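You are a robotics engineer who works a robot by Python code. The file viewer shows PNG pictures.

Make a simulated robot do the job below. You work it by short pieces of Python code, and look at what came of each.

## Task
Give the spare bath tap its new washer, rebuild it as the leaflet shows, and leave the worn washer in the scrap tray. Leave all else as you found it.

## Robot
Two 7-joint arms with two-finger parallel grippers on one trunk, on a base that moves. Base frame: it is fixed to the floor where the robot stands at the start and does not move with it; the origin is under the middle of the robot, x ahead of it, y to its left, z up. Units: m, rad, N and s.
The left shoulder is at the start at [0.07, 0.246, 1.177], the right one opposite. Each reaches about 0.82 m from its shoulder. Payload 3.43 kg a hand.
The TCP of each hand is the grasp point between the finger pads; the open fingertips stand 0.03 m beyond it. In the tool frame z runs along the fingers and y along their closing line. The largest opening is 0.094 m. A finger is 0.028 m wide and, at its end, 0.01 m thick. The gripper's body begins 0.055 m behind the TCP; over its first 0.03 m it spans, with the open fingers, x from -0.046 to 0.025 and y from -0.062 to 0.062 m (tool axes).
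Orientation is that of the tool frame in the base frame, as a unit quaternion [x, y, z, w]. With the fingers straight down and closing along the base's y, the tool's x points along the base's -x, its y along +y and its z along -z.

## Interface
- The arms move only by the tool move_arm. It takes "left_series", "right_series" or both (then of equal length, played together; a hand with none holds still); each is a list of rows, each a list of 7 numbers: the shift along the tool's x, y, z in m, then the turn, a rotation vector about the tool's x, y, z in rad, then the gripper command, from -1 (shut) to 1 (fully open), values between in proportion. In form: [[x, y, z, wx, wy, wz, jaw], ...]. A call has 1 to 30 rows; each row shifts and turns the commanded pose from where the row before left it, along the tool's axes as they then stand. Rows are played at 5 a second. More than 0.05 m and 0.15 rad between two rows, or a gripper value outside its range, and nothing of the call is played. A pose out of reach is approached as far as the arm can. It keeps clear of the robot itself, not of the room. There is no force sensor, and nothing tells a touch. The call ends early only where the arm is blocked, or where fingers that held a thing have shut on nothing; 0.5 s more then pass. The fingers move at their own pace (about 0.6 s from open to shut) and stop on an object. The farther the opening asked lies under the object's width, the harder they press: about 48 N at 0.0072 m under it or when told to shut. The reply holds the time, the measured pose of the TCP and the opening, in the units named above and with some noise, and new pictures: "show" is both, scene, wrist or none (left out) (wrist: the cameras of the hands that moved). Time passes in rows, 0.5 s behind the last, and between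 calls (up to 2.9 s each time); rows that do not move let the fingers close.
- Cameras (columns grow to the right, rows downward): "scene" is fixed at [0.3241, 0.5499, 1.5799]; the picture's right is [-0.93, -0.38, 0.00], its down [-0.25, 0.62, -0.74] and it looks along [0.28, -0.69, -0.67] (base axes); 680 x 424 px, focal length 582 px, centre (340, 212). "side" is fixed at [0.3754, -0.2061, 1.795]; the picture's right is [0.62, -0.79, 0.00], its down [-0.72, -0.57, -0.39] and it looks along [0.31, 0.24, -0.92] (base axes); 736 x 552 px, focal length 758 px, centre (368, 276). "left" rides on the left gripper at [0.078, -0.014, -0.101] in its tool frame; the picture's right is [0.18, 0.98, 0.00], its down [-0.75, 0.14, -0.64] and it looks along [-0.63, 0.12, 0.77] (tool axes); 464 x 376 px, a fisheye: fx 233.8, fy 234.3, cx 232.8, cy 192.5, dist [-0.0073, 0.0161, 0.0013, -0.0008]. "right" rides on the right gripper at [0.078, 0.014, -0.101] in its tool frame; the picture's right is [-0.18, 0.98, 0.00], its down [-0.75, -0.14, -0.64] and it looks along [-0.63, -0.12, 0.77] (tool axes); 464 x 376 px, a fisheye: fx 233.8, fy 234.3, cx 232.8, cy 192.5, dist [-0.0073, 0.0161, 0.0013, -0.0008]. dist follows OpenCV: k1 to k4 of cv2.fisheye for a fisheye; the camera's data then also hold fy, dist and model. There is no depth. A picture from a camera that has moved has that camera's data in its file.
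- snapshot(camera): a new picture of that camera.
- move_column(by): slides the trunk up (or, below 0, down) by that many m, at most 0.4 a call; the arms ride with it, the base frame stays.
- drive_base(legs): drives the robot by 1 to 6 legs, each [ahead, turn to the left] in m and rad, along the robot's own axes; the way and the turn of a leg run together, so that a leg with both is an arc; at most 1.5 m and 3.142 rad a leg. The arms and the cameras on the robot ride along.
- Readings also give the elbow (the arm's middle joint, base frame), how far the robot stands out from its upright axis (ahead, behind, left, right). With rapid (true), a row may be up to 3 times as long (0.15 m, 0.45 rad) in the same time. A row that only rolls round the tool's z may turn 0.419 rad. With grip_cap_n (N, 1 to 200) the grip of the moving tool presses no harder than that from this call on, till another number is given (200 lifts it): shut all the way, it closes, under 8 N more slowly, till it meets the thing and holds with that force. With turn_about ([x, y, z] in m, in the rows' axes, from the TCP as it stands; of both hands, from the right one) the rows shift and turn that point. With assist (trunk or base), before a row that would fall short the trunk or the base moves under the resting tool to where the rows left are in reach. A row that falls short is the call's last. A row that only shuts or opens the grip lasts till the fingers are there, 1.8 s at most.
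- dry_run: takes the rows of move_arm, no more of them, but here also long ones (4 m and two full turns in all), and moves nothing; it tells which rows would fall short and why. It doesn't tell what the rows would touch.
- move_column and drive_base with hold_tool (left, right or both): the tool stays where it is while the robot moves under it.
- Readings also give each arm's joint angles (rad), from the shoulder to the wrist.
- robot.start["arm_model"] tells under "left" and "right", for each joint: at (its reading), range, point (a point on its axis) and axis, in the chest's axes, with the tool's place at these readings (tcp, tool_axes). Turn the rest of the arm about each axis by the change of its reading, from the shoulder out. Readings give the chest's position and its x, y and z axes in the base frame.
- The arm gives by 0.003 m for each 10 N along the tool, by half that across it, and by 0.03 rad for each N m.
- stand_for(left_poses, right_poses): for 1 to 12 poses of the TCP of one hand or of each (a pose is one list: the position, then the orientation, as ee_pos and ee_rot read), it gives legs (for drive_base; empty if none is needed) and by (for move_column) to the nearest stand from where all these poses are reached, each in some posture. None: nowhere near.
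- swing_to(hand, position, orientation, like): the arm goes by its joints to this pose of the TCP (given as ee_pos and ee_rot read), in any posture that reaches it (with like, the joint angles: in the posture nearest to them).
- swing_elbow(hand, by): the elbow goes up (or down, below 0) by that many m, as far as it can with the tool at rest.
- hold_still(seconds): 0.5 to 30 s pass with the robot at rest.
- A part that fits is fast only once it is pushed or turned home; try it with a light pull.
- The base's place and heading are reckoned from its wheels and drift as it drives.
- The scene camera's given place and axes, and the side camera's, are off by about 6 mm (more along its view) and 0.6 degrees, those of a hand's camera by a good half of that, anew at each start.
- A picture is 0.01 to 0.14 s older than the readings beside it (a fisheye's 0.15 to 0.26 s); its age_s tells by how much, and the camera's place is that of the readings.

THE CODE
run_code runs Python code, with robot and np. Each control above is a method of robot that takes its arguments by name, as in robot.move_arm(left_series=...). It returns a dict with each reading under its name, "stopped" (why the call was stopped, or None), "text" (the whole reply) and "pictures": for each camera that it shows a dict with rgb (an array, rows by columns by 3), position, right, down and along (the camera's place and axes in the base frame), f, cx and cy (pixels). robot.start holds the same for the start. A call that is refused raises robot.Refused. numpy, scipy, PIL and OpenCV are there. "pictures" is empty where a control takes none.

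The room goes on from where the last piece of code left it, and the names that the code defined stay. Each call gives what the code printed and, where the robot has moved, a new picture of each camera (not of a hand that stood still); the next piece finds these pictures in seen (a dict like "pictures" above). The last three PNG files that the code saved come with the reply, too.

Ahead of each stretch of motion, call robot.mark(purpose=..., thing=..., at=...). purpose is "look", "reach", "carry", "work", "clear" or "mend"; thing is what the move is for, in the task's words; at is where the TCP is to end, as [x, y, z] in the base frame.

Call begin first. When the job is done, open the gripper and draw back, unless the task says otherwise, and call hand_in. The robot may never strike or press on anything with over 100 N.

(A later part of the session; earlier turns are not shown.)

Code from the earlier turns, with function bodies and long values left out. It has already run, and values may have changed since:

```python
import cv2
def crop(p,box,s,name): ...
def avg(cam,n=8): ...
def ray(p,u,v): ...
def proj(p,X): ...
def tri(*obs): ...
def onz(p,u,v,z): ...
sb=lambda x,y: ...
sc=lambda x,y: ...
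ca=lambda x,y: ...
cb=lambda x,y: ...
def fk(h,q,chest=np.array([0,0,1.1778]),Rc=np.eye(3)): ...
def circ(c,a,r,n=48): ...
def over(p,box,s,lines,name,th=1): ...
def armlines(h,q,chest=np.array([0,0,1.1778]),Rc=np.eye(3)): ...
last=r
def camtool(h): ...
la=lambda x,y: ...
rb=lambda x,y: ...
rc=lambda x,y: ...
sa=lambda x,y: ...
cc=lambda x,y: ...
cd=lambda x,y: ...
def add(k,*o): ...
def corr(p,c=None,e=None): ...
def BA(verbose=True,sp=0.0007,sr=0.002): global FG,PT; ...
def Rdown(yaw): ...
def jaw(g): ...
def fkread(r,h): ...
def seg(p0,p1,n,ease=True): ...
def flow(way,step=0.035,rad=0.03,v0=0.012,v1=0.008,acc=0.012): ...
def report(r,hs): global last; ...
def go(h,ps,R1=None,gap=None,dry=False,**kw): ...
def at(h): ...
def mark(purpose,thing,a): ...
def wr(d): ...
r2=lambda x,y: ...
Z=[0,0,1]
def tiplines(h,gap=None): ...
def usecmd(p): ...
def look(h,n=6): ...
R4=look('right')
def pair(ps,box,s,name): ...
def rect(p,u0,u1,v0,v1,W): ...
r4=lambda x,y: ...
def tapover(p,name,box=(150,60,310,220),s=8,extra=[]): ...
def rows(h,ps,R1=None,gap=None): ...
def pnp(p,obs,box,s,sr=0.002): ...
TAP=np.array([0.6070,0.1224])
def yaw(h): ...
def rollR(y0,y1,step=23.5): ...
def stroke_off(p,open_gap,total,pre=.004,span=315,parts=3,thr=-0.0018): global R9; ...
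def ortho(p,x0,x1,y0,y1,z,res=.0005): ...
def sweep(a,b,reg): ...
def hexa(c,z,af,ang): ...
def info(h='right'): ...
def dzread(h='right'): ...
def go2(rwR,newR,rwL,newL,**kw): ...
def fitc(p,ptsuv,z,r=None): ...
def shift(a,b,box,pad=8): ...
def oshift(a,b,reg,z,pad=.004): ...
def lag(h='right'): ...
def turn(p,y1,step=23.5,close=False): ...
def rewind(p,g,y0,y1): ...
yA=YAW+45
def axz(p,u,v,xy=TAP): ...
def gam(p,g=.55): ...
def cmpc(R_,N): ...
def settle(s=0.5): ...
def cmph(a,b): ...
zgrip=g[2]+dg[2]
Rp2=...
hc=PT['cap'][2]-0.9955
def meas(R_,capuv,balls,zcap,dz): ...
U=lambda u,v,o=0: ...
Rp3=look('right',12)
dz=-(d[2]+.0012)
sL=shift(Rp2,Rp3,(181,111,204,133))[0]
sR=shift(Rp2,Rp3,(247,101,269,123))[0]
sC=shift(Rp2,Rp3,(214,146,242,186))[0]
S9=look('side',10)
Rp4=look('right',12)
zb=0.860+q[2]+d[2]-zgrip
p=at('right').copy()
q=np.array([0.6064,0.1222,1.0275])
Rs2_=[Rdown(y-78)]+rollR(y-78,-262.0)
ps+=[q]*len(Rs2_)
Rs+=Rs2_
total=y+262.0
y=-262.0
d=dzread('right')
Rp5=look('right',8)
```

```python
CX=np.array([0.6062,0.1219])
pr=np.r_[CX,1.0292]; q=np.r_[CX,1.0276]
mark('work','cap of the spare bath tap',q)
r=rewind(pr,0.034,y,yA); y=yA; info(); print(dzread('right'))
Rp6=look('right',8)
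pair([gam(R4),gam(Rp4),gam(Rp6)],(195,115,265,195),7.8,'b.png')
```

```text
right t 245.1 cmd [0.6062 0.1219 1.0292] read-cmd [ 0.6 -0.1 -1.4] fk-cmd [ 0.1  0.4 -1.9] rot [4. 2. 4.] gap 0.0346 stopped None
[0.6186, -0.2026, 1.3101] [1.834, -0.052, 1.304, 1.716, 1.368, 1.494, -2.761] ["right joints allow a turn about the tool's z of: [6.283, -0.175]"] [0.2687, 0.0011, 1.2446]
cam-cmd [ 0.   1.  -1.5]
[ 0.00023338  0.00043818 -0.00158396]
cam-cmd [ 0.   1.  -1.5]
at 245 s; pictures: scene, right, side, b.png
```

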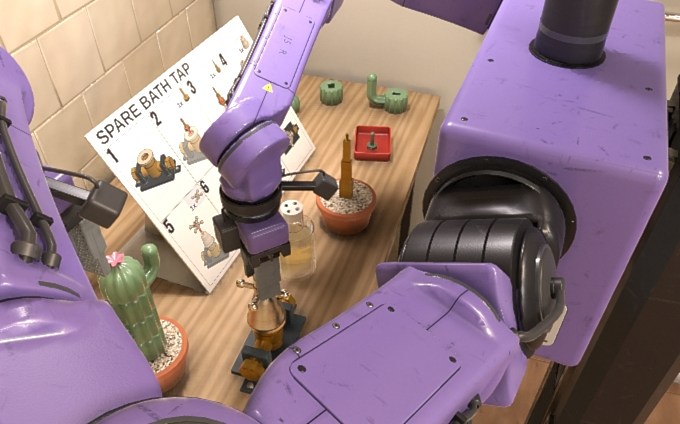

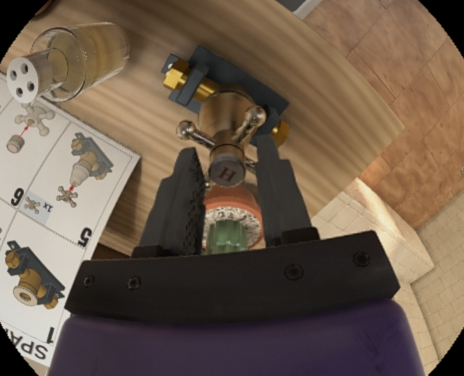

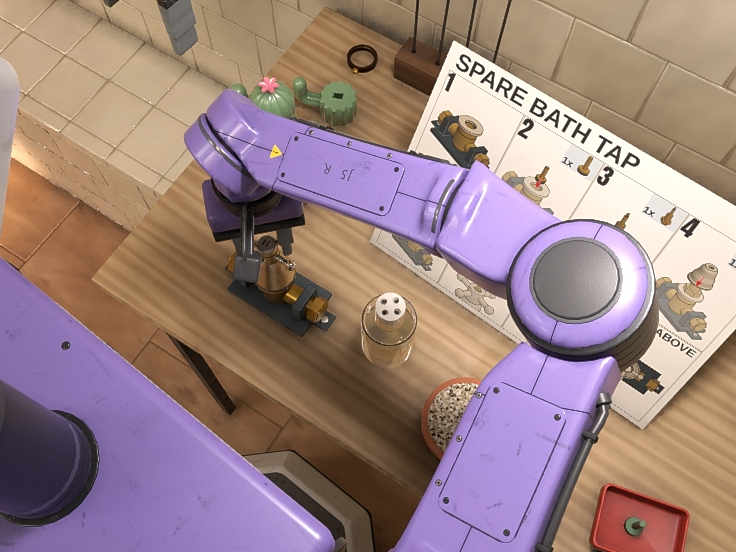

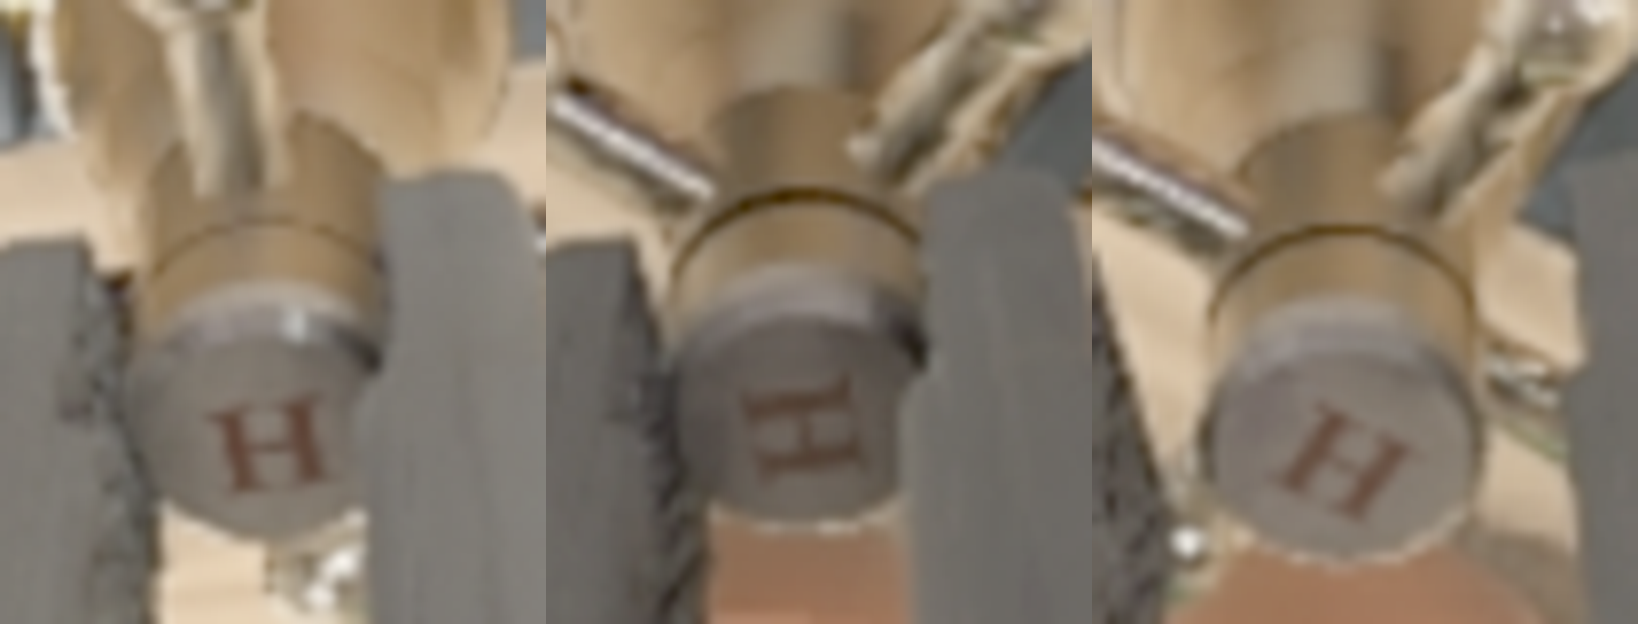

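```python
CX=np.array([0.6066,0.1221]); pr=np.r_[CX,1.0295]; q=np.r_[CX,1.0278]
def stroke(pr,q,y1):
    global y,total
    Rs=[Rdown(y)]*2+[Rdown(y-5)]+rollR(y-5,y1); ps=[pr,pr]+[q]*(len(Rs)-2)
    r=go('right',ps,Rs,[0.028]+[0]*(len(Rs)-1)); total+=y-y1; y=y1
    print('dz',dzread('right'),'lag',lag(),'total',total); info(); return r
mark('work','cap of the spare bath tap',q)
r=stroke(pr,q,-212.0)
Rp7=look('right',8)
pair([gam(R4),gam(Rp6),gam(Rp7)],(195,115,265,195),7.8,'b.png')
if r['stopped'] is None and abs(lag())<0.012 and last['right_elbow'][2]>1.16:
    pr=np.r_[CX,1.0292]; r=rewind(pr,0.034,y,yA); y=yA; info(); print(dzread('right'))
    Rp8=look('right',8); pair([gam(Rp6),gam(Rp7),gam(Rp8)],(195,115,265,195),7.8,'b.png')
```

```text
right t 249.0 cmd [0.6066 0.1221 1.0278] read-cmd [ 1.6 -0.6 -0.1] fk-cmd [ 0.3 -0.4  0.5] rot [ 5. -4. -3.] gap 0.0206 stopped None
cam-cmd [-0.7 -1.9  0.5]
dz [ 0.00040577 -0.00095557  0.00028948] lag -0.0027636279063386485 total 575.2
[0.6281, -0.214, 1.207] [1.426, -0.003, 1.597, 1.716, 0.782, 1.972, 1.63] ["right joints allow a turn about the tool's z of: [2.094, -4.712]"] [0.2691, 0.0006, 1.2474]
cam-cmd [-0.7 -1.9  0.5]
right t 252.6 cmd [0.6066 0.1221 1.0292] read-cmd [ 1.2 -0.1 -1.9] fk-cmd [-0.  -0.  -1.7] rot [ 3. -1.  4.] gap 0.0337 stopped None
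[0.62, -0.2004, 1.3103] [1.826, -0.054, 1.304, 1.716, 1.356, 1.497, -2.759] ["right joints allow a turn about the tool's z of: [6.283, -0.175]"] [0.2695, 0.0006, 1.2471]
cam-cmd [-0.9  0.4 -1.7]
[ 0.00010803  0.00008263 -0.00176753]
cam-cmd [-0.9  0.4 -1.7]
at 253 s; pictures: scene, side, b.png
```

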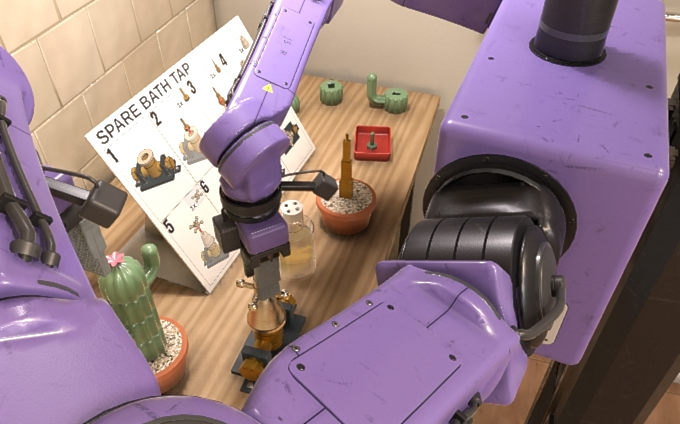

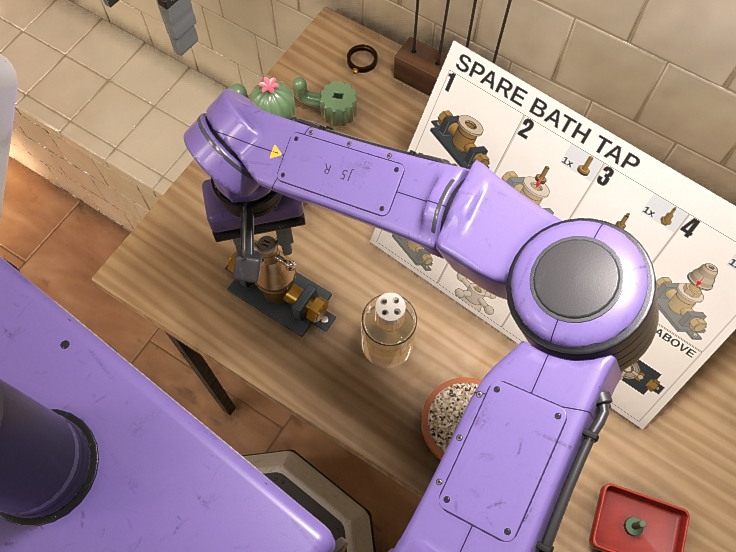

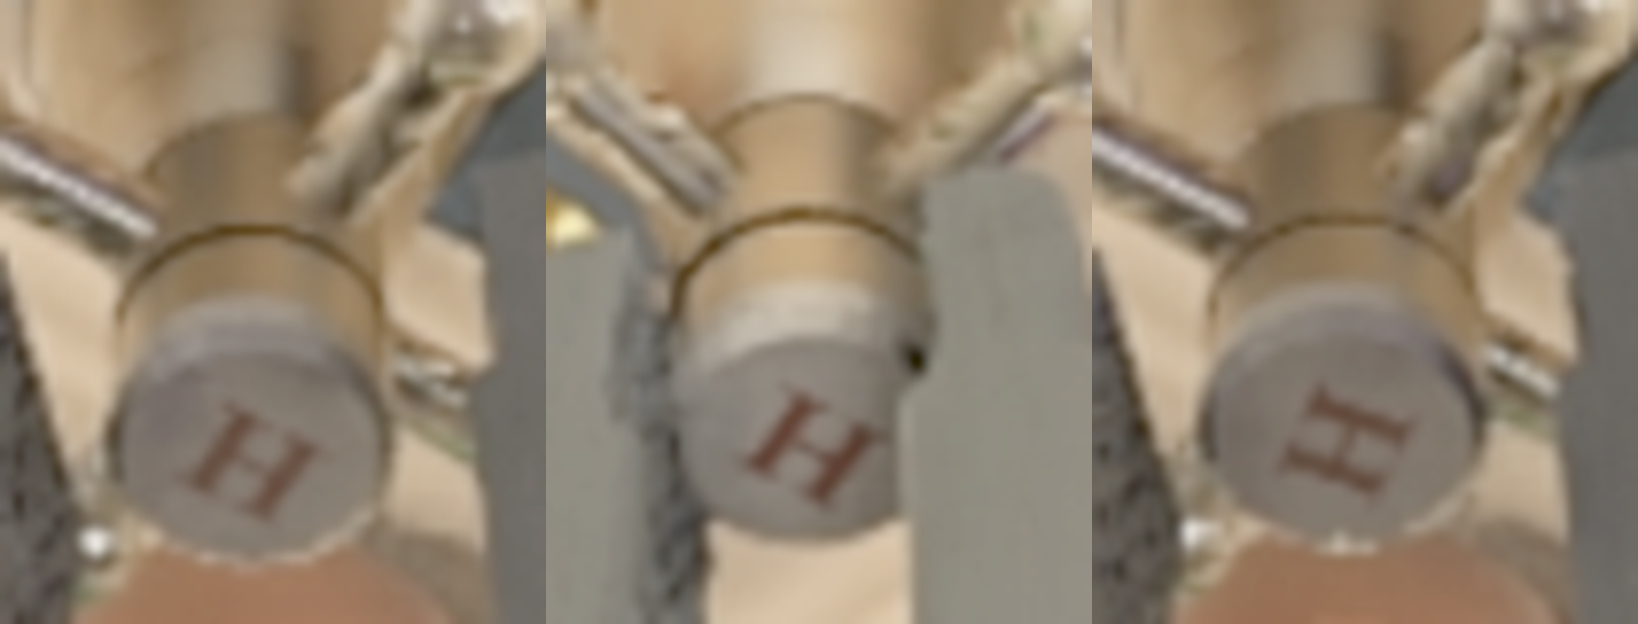

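```python
pr=np.r_[CX,1.0292]; q=np.r_[CX,1.0279]
mark('work','cap of the spare bath tap',q)
r=stroke(pr,q,-230.0)
Rp9=look('right',8); s_,v_=shift(Rp8,Rp9,(217,162,239,182)); print(s_,v_)
pair([gam(R4),gam(Rp8),gam(Rp9)],(195,115,265,195),7.8,'b.png')
if r['stopped'] is None and abs(lag())<0.012 and v_>0.75 and last['right_elbow'][2]>1.16:
    r=rewind(pr,0.034,y,yA); y=yA; info(); print(dzread('right'))
    Rp10=look('right',8); pair([gam(Rp8),gam(Rp9),gam(Rp10)],(195,115,265,195),7.8,'b.png')
```

```text
right t 256.9 cmd [0.6066 0.1221 1.0279] read-cmd [ 1.6 -0.3 -0.5] fk-cmd [ 2.3 -0.6  1. ] rot [-1. -2. -5.] gap 0.0207 stopped None
cam-cmd [-0.8  0.6 -0.6]
dz [ 0.0010142  -0.00010304 -0.00004258] lag -0.00542351926720566 total 855.8000000000001
[0.6253, -0.2134, 1.2017] [1.398, -0.007, 1.613, 1.71, 0.738, 2.007, 1.922] ["right joints allow a turn about the tool's z of: [1.92, -5.061]"] [0.2704, 0.0003, 1.2499]
cam-cmd [-0.8  0.6 -0.6]
[ 1.8 -0.6] 0.89
right t 260.4 cmd [0.6066 0.1221 1.0292] read-cmd [1.2 1.  0.2] fk-cmd [ 0.8 -0.7  0.5] rot [ 3.  4. -5.] gap 0.0337 stopped None
[0.6161, -0.1973, 1.3155] [1.836, -0.058, 1.299, 1.709, 1.375, 1.491, -2.759] ["right joints allow a turn about the tool's z of: [6.283, -0.175]"] [0.2695, -0.0005, 1.2481]
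cam-cmd [ 0.1  0.7 -0.7]
[ 0.00071417  0.00034131 -0.00001667]
cam-cmd [ 0.1  0.7 -0.7]
at 260 s; pictures: scene, side, b.png
```

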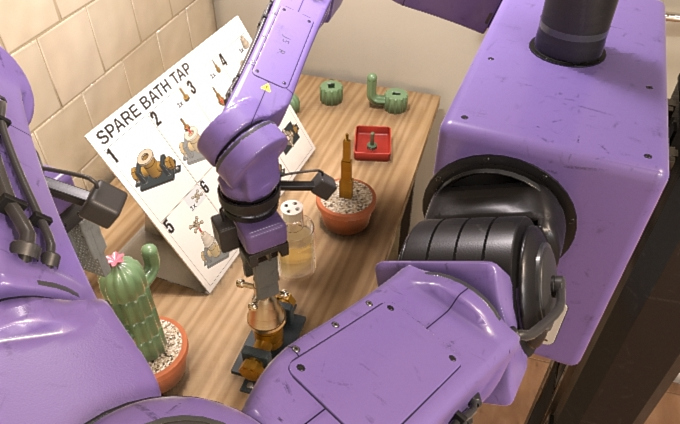

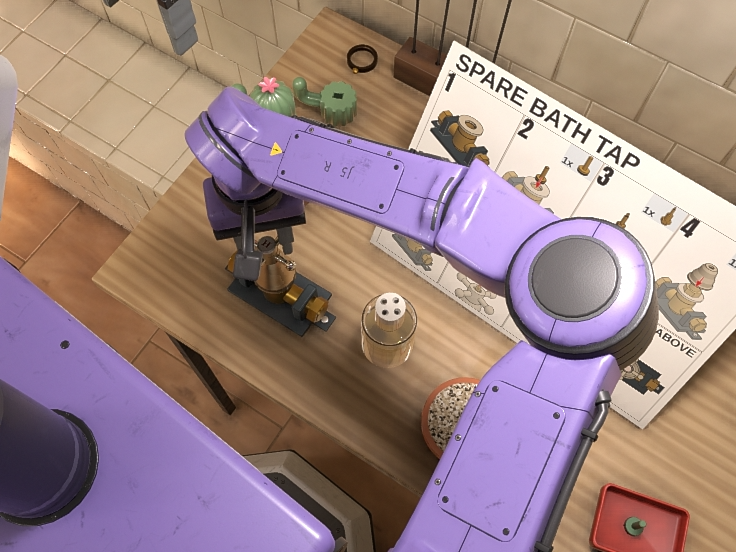

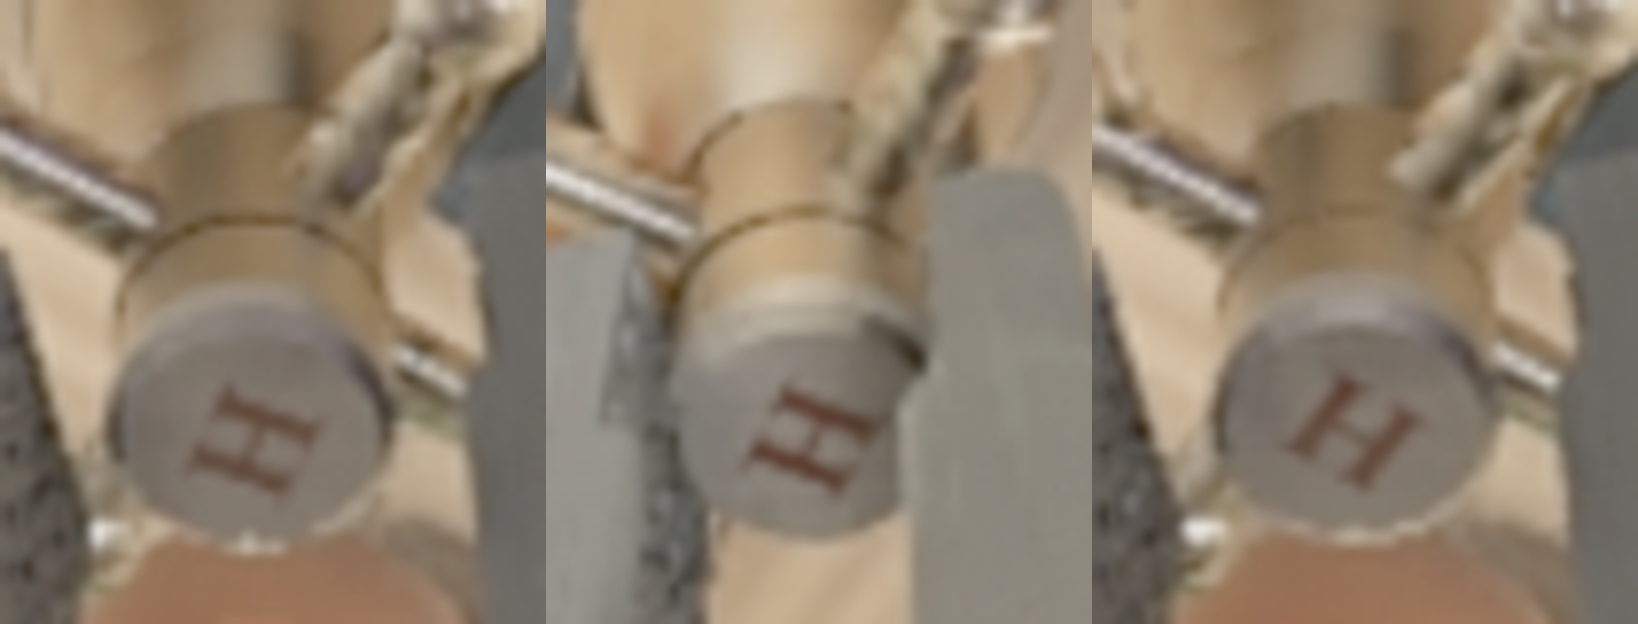

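```python
S10=look('side',8)
pr=np.r_[CX,1.0286]; q=np.r_[CX,1.0276]
mark('work','cap of the spare bath tap',q)
r=stroke(pr,q,-155.0)
Rp11=look('right',8); print(shift(Rp10,Rp11,(218,160,240,180)))
pair([gam(R4),gam(Rp10),gam(Rp11)],(195,115,265,195),7.8,'b.png')
tapover(gam(Rp11),'a.png',(150,40,310,200),6)
S11=look('side',8); pair([S10,S11],(225,215,315,305),8,'t.png')
```

```text
right t 263.9 cmd [0.6066 0.1221 1.0276] read-cmd [-0.1 -1.9  0.1] fk-cmd [-0.8 -0.9  1.4] rot [ 0. -2. -5.] gap 0.0206 stopped None
cam-cmd [-0.7 -1.7  0.3]
dz [-0.0005488  -0.00147753  0.00058373] lag -0.00506749492080101 total 1061.4
[0.6321, -0.2157, 1.2441] [1.567, -0.007, 1.491, 1.717, 0.99, 1.799, 0.735] ["right joints allow a turn about the tool's z of: [3.142, -3.84]"] [0.2681, 0.0003, 1.2487]
cam-cmd [-0.7 -1.7  0.3]
(array([-0.2, -1.2]), 0.93)
at 264 s; pictures: scene, right, side, b.png, a.png, t.png
```

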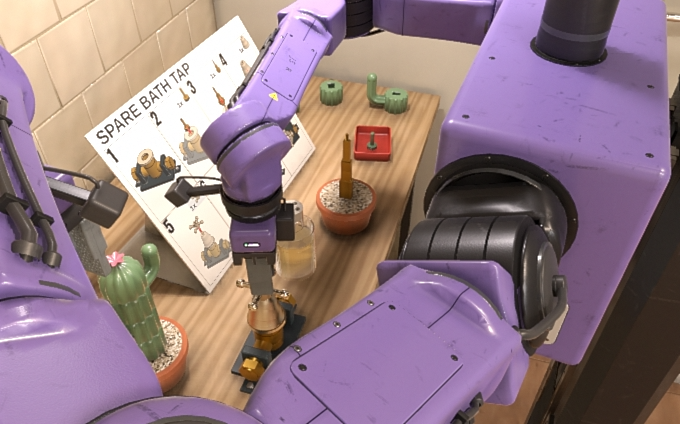

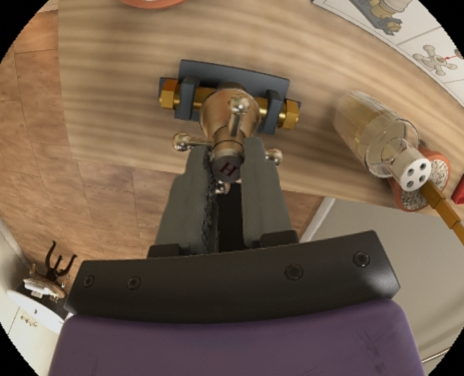

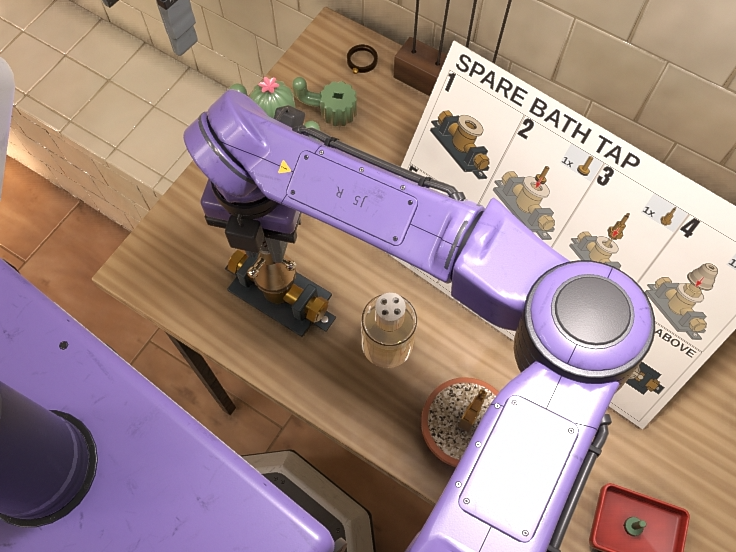

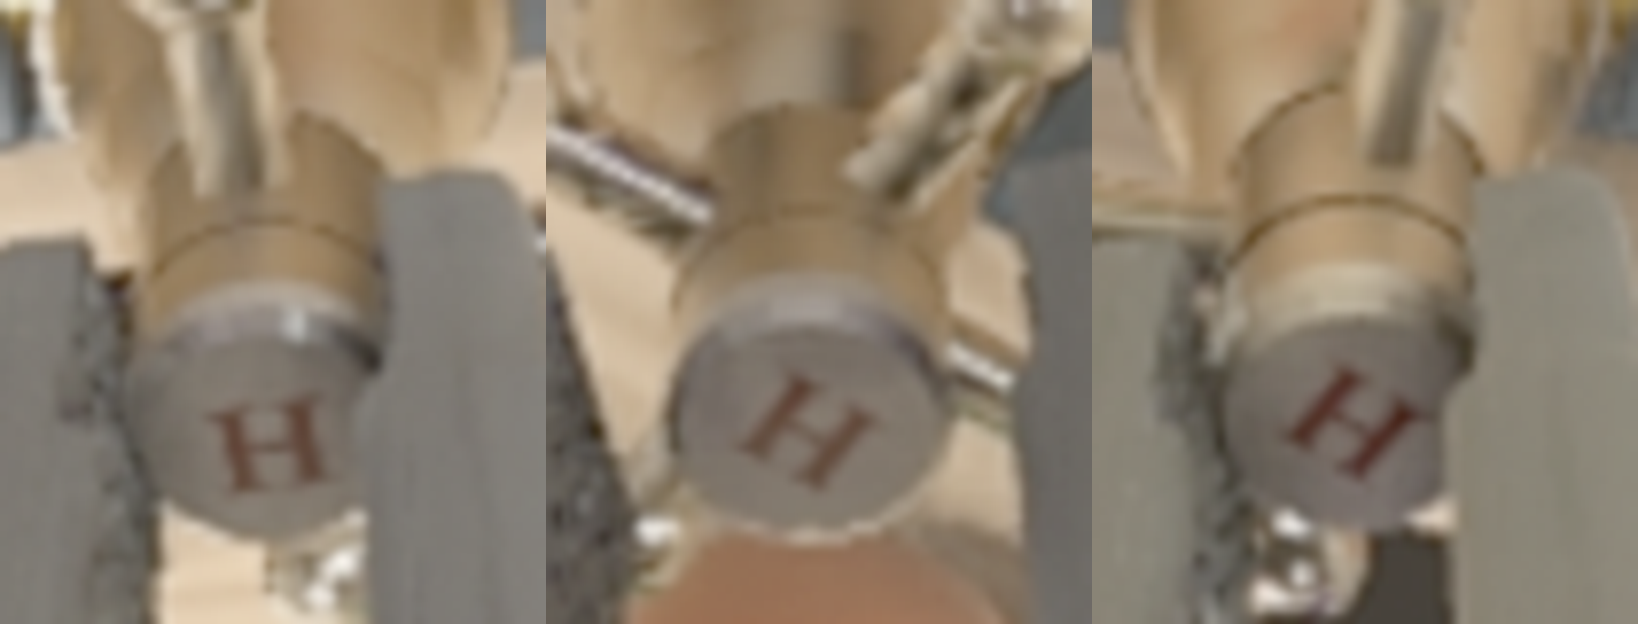

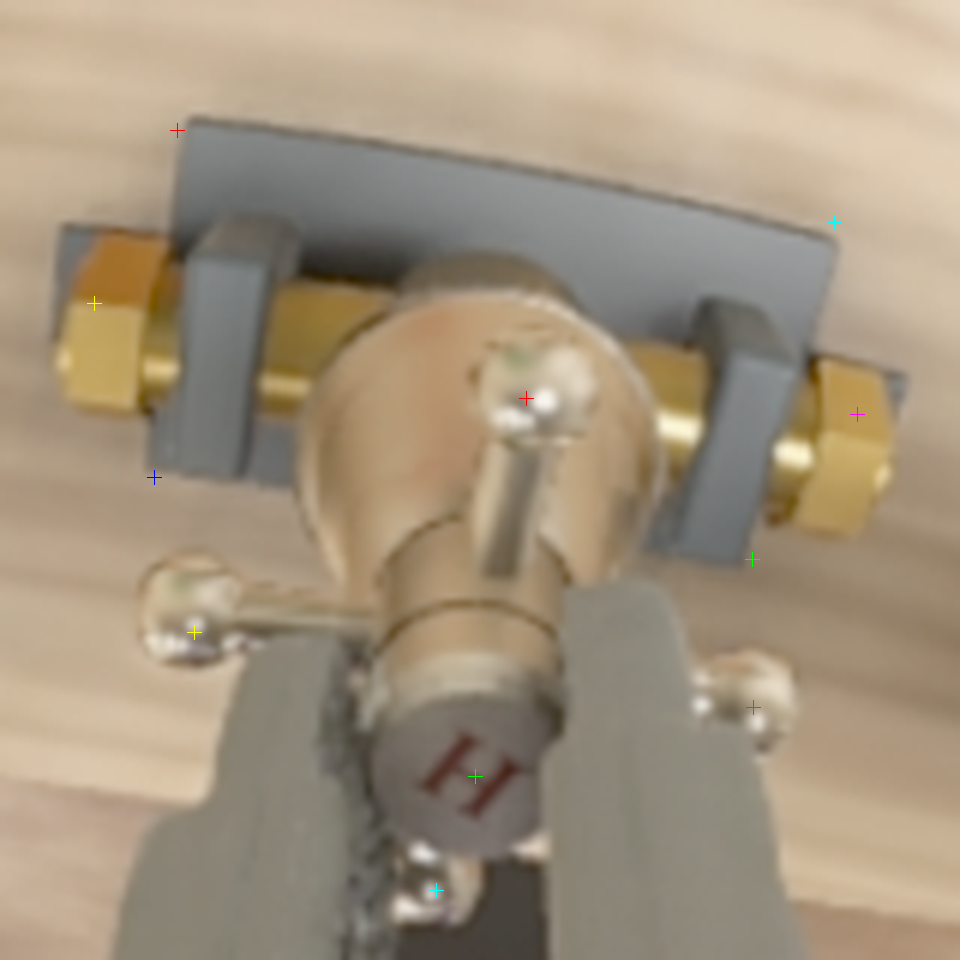

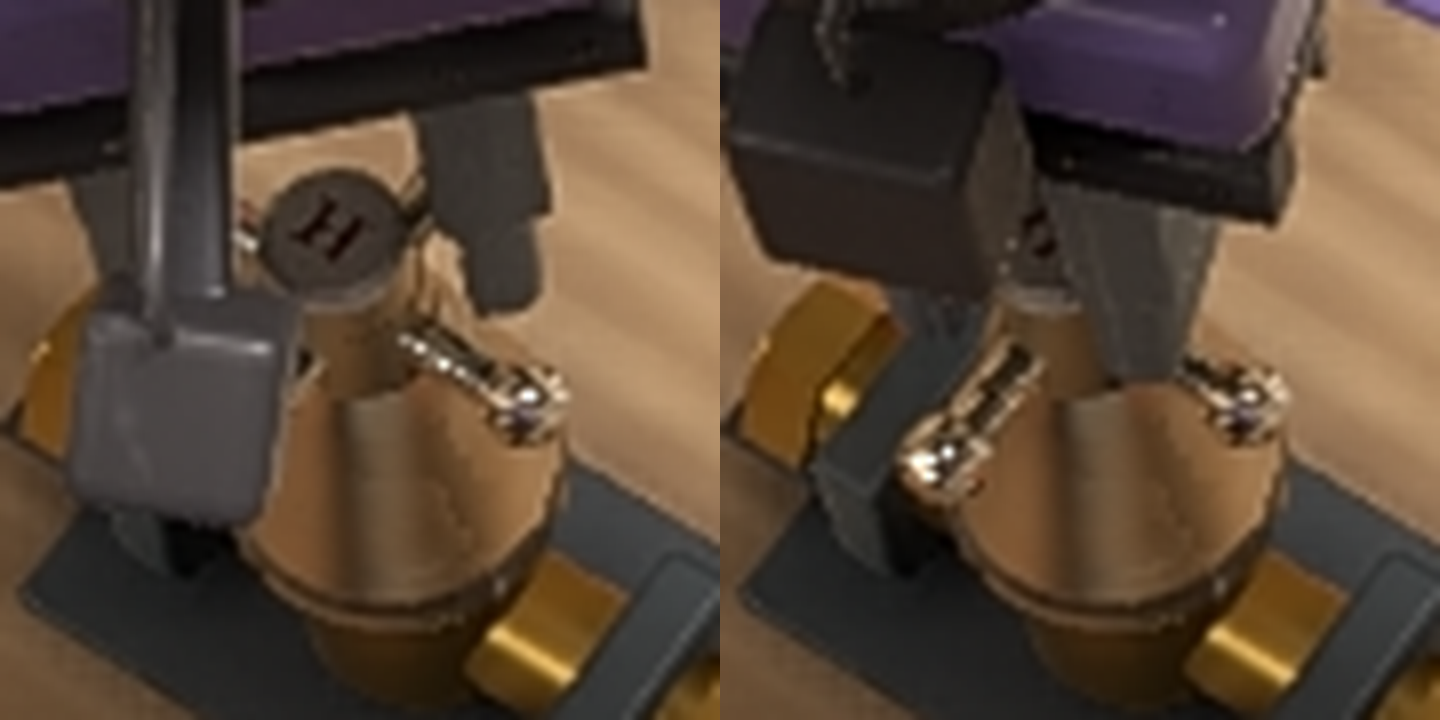

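```python
def Hang(p,cuv=None):
    # angle of the H relative to the hand, from a rectified patch of the cap's top
    c=corr(p); cp,R=p['cmd']; z=cp[2]-0.020
    g=np.linspace(-.0095,.0095,96); A,B=np.meshgrid(g,g)
    c0=onz(c,*(cuv or (228.5,170)),z)
    P=c0+np.outer(A.ravel(),R.apply([0,1,0]))+np.outer(B.ravel(),R.apply([-1,0,0]))
    uv=proj(c,P).reshape(96,96,2).astype(np.float32)-.5
    im=cv2.remap(p['rgb'],uv[...,0],uv[...,1],cv2.INTER_CUBIC).astype(np.float32)
    red=np.clip(np.log(im[...,0]+8)-np.log(im[...,1]+8)-.15,0,None)*(np.hypot(A,B)<.0078)
    return red
def Hrot(a,b):
    A,B=Hang(a).astype(np.float32),Hang(b).astype(np.float32); best=[]
    for t in np.arange(-90,90,1.):
        T=cv2.warpAffine(A,cv2.getRotationMatrix2D((47.5,47.5),t,1),(96,96))
        best.append((cv2.matchTemplate(np.pad(B,14),T,cv2.TM_CCORR_NORMED).max(),t))
    return max(best)
q=at('right').copy(); y1=y-42
mark('work','cap of the spare bath tap',q)
Rs=rollR(y,y1,11); r=go('right',[q]*len(Rs),Rs,[0]*len(Rs)); total+=y-y1; y=y1; print('lag',lag())
settle(); print('dz',dzread('right'),'lag',lag(),total)
Rp12=look('right',10); print(Hrot(Rp10,Rp11),Hrot(Rp11,Rp12))
pair([gam(R4),gam(Rp11),gam(Rp12)],(195,115,265,195),7.8,'b.png')
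tapover(gam(Rp12),'a.png',(150,40,310,200),6)
```

```text
right t 265.2 cmd [0.6066 0.1221 1.0276] read-cmd [-0.6 -0.5  0. ] fk-cmd [-1.  -0.9  0.1] rot [ 2. -2. -2.] gap 0.0206 stopped None
lag -0.0023593312203952603
right t 265.7 cmd [0.6066 0.1221 1.0276] read-cmd [-0.6 -0.5  0. ] fk-cmd [-0.9 -0.9  0.1] rot [ 2. -2. -4.] gap 0.0206 stopped None
cam-cmd [-3.  -0.6  0.6]
dz [-0.00151295 -0.00066483  0.0002486 ] lag -0.004336398060235691 1103.4
cam-cmd [-3.  -0.6  0.6]
(np.float32(0.9828897), np.float64(-2.0)) (np.float32(0.98857015), np.float64(0.0))
at 266 s; pictures: scene, right, side, b.png, a.png
```

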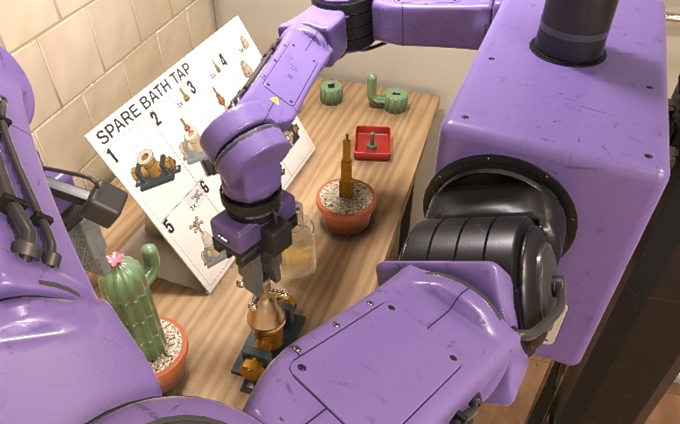

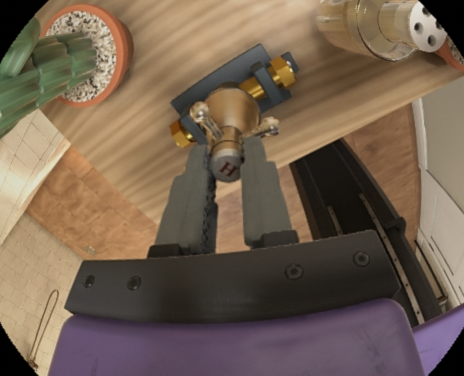

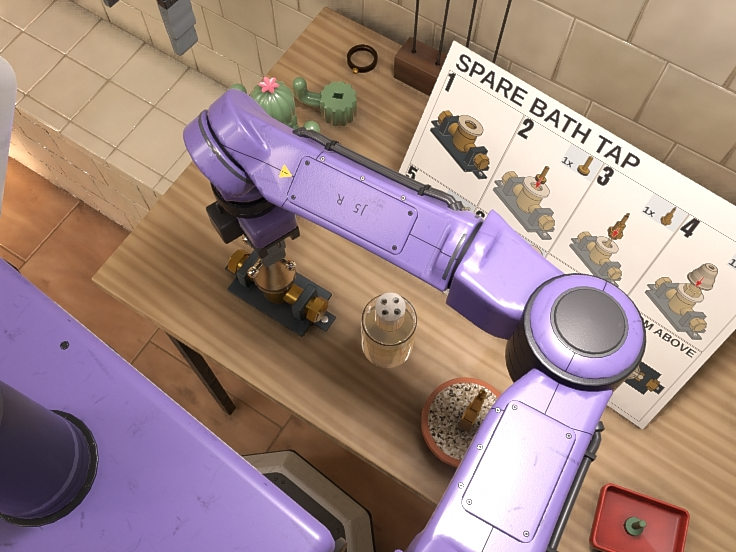

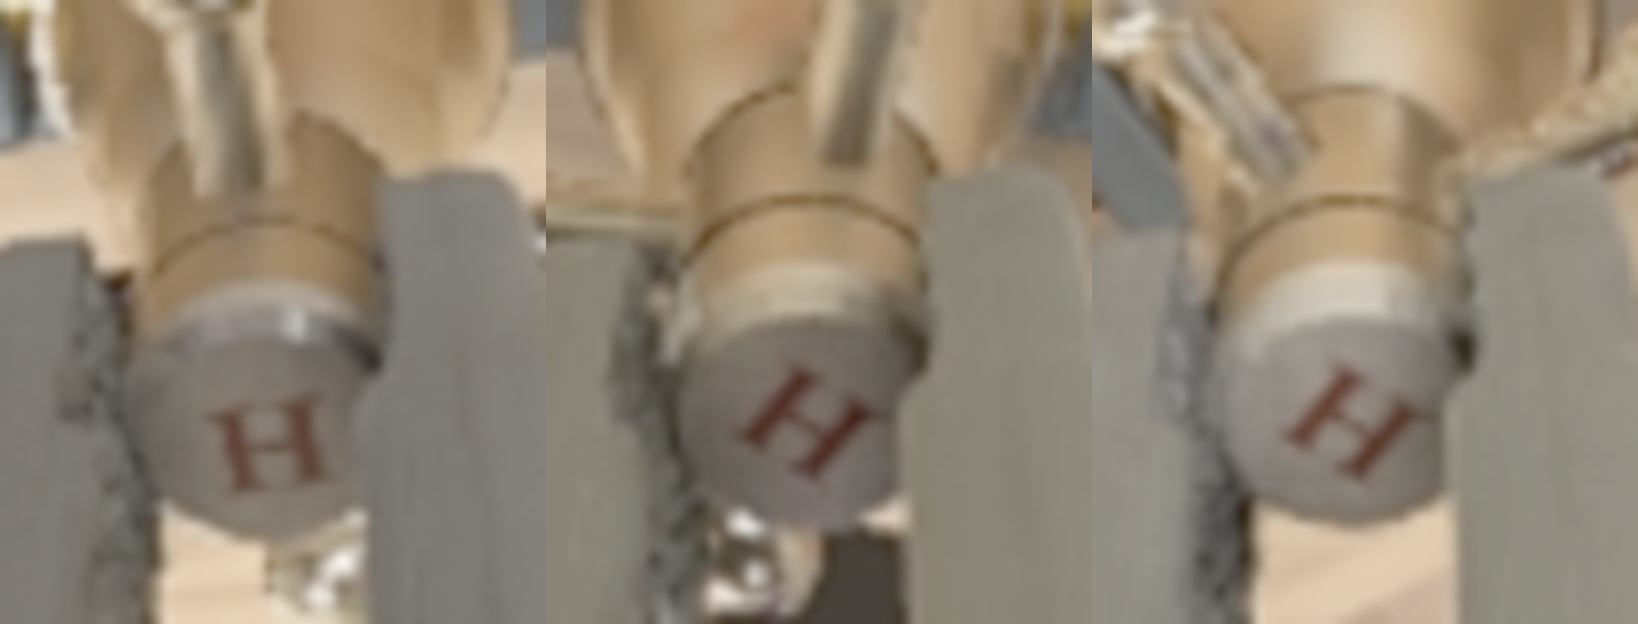

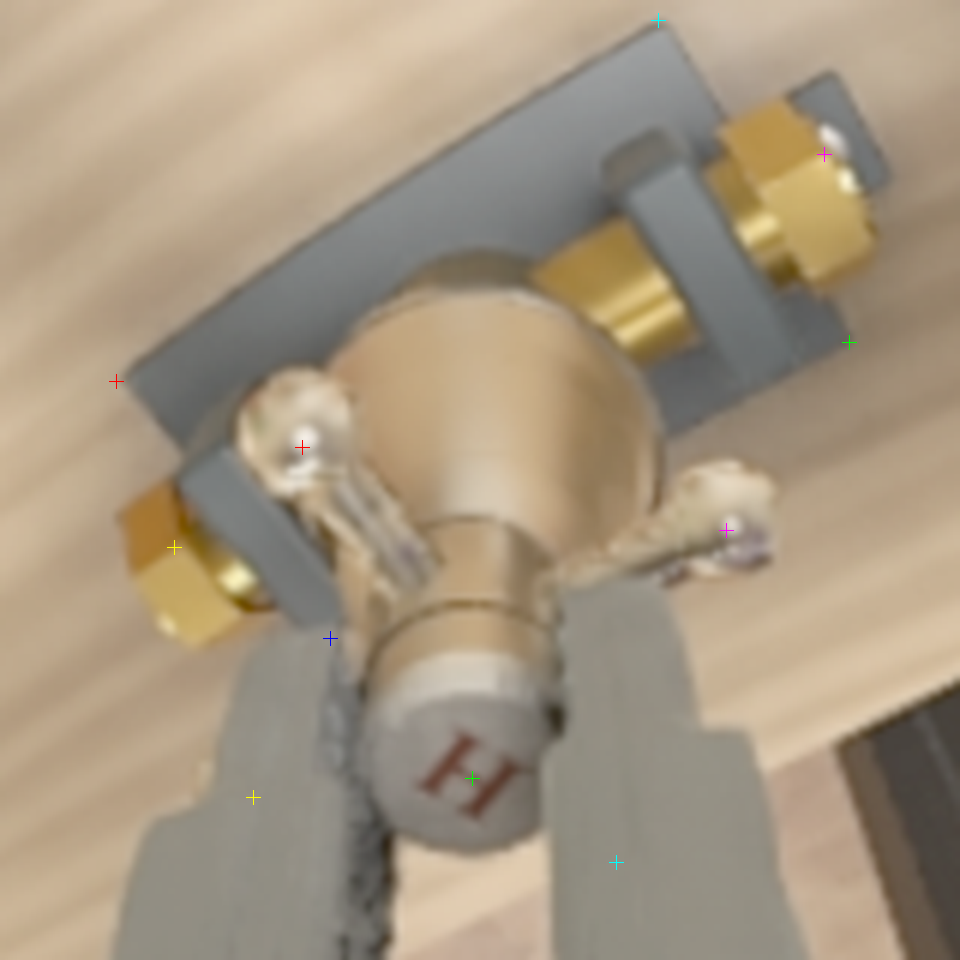

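```python
q=at('right').copy(); y1=-272.0
Rs=rollR(y,y1,15); r=go('right',[q]*len(Rs),Rs,[0]*len(Rs)); total+=y-y1; y=y1; print('lag',lag())
settle(); print('dz',dzread('right'),'lag',lag(),total); info()
Rp13=look('right',10); print(Hrot(Rp12,Rp13))
pair([gam(R4),gam(Rp12),gam(Rp13)],(195,115,265,195),7.8,'b.png')
tapover(gam(Rp13),'a.png',(150,40,310,200),6)
```

```text
right t 267.2 cmd [0.6066 0.1221 1.0276] read-cmd [ 0.  -0.7 -0.5] fk-cmd [ 0.3 -1.1  0.3] rot [ 3. -6. -2.] gap 0.021 stopped None
lag -0.0018643710881091442
right t 267.7 cmd [0.6066 0.1221 1.0276] read-cmd [ 0.  -0.7 -0.5] fk-cmd [ 0.3 -0.9  0.1] rot [ 1. -1. -5.] gap 0.0209 stopped None
cam-cmd [-1.3  0.3 -1.8]
dz [-0.00033182 -0.0004481  -0.00073585] lag -0.0046921985289728975 1178.4
[0.6211, -0.2117, 1.179] [1.316, -0.012, 1.677, 1.714, 0.602, 2.115, 2.583] [] [0.2687, -0.0001, 1.2472]
cam-cmd [-1.3  0.3 -1.8]
(np.float32(0.9853913), np.float64(24.0))
at 268 s; pictures: scene, right, side, b.png, a.png
```

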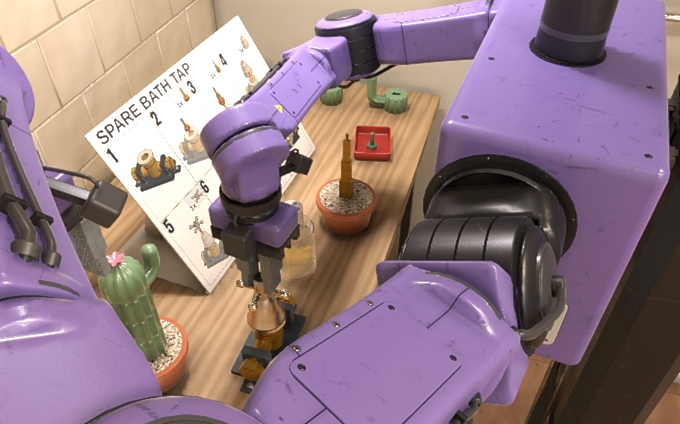

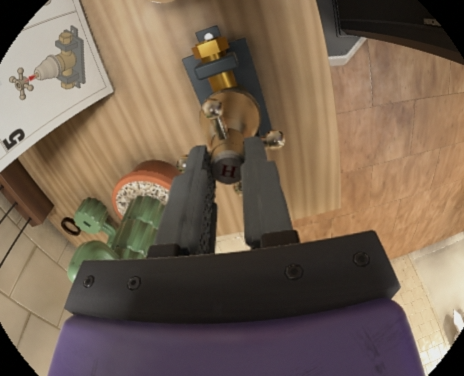

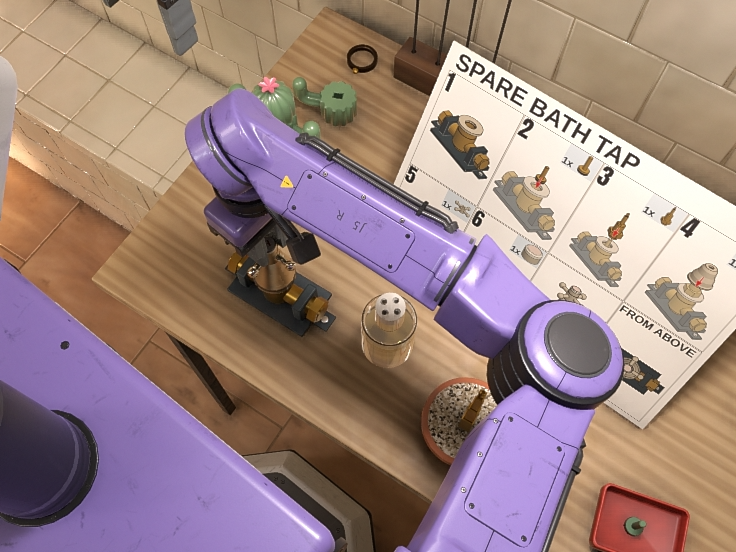

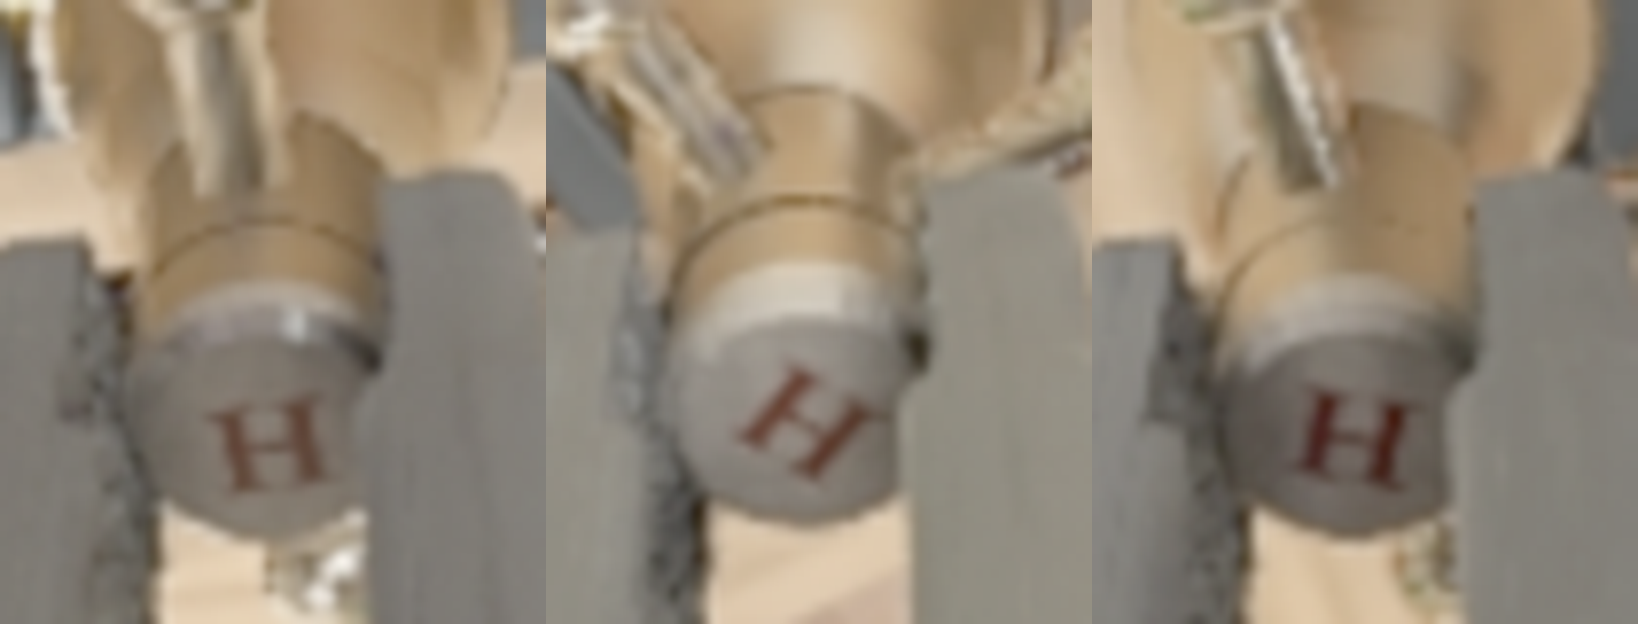

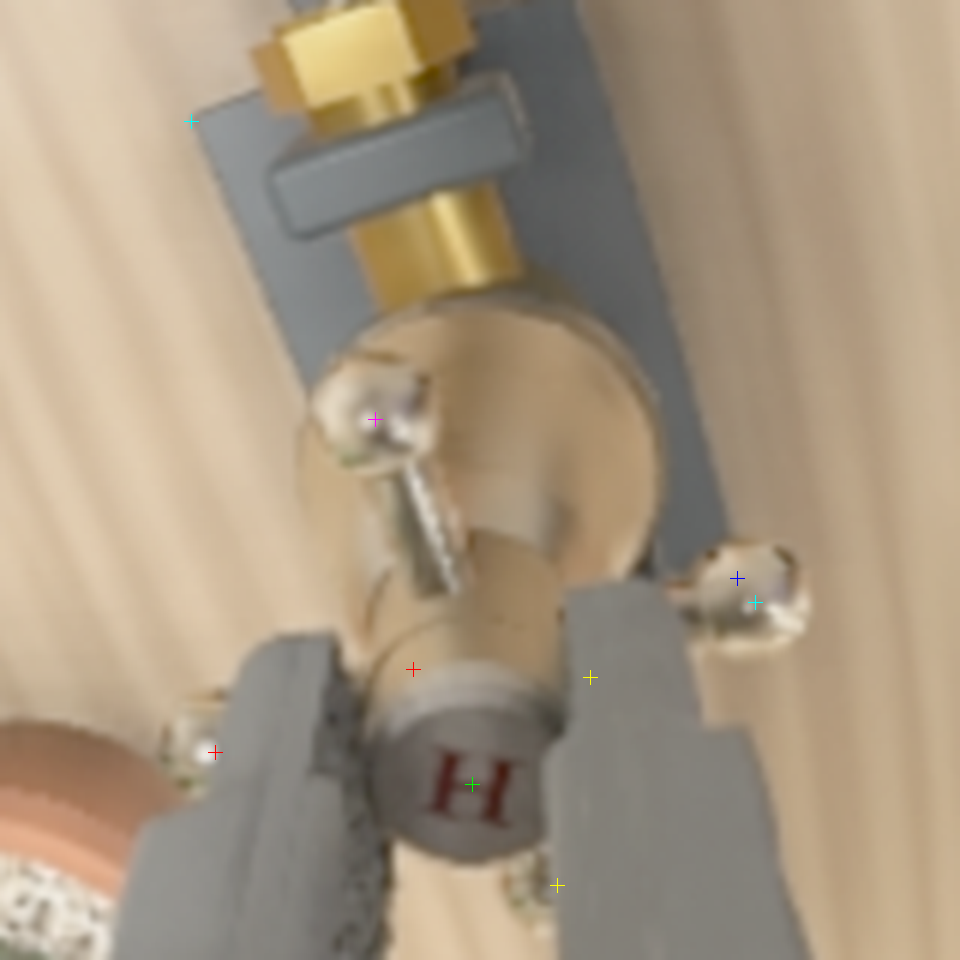

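```python
p=at('right').copy(); q=p+[0,0,.004]
mark('work','cap of the spare bath tap',q)
r=go('right',[p+[0,0,.002],q],Rdown(y),[0,0]); settle(); print(dzread('right'))
Rp14=look('right',10); print(Hrot(Rp13,Rp14),shift(Rp13,Rp14,(214,146,242,186)),shift(Rp13,Rp14,(198,95,235,140)))
pair([gam(R4),gam(Rp13),gam(Rp14)],(195,115,265,195),7.8,'b.png')
```

```text
right t 268.3 cmd [0.6066 0.1221 1.0316] read-cmd [ 0.1 -0.7 -4.5] fk-cmd [ 1.5 -0.3 -4. ] rot [ 1. -1. -5.] gap 0.0209 stopped None
right t 268.8 cmd [0.6066 0.1221 1.0316] read-cmd [ 0.1 -0.7 -4.5] fk-cmd [ 1.3 -0.1 -3.9] rot [ 1. -1. -2.] gap 0.0209 stopped None
cam-cmd [-1.1  0.3 -5.8]
[ 0.00011669 -0.000195   -0.00473367]
cam-cmd [-1.1  0.3 -5.8]
(np.float32(0.99684674), np.float64(0.0)) (array([0., 0.]), 1.0) (array([0., 0.]), 0.99)
at 269 s; pictures: scene, side, b.png
```

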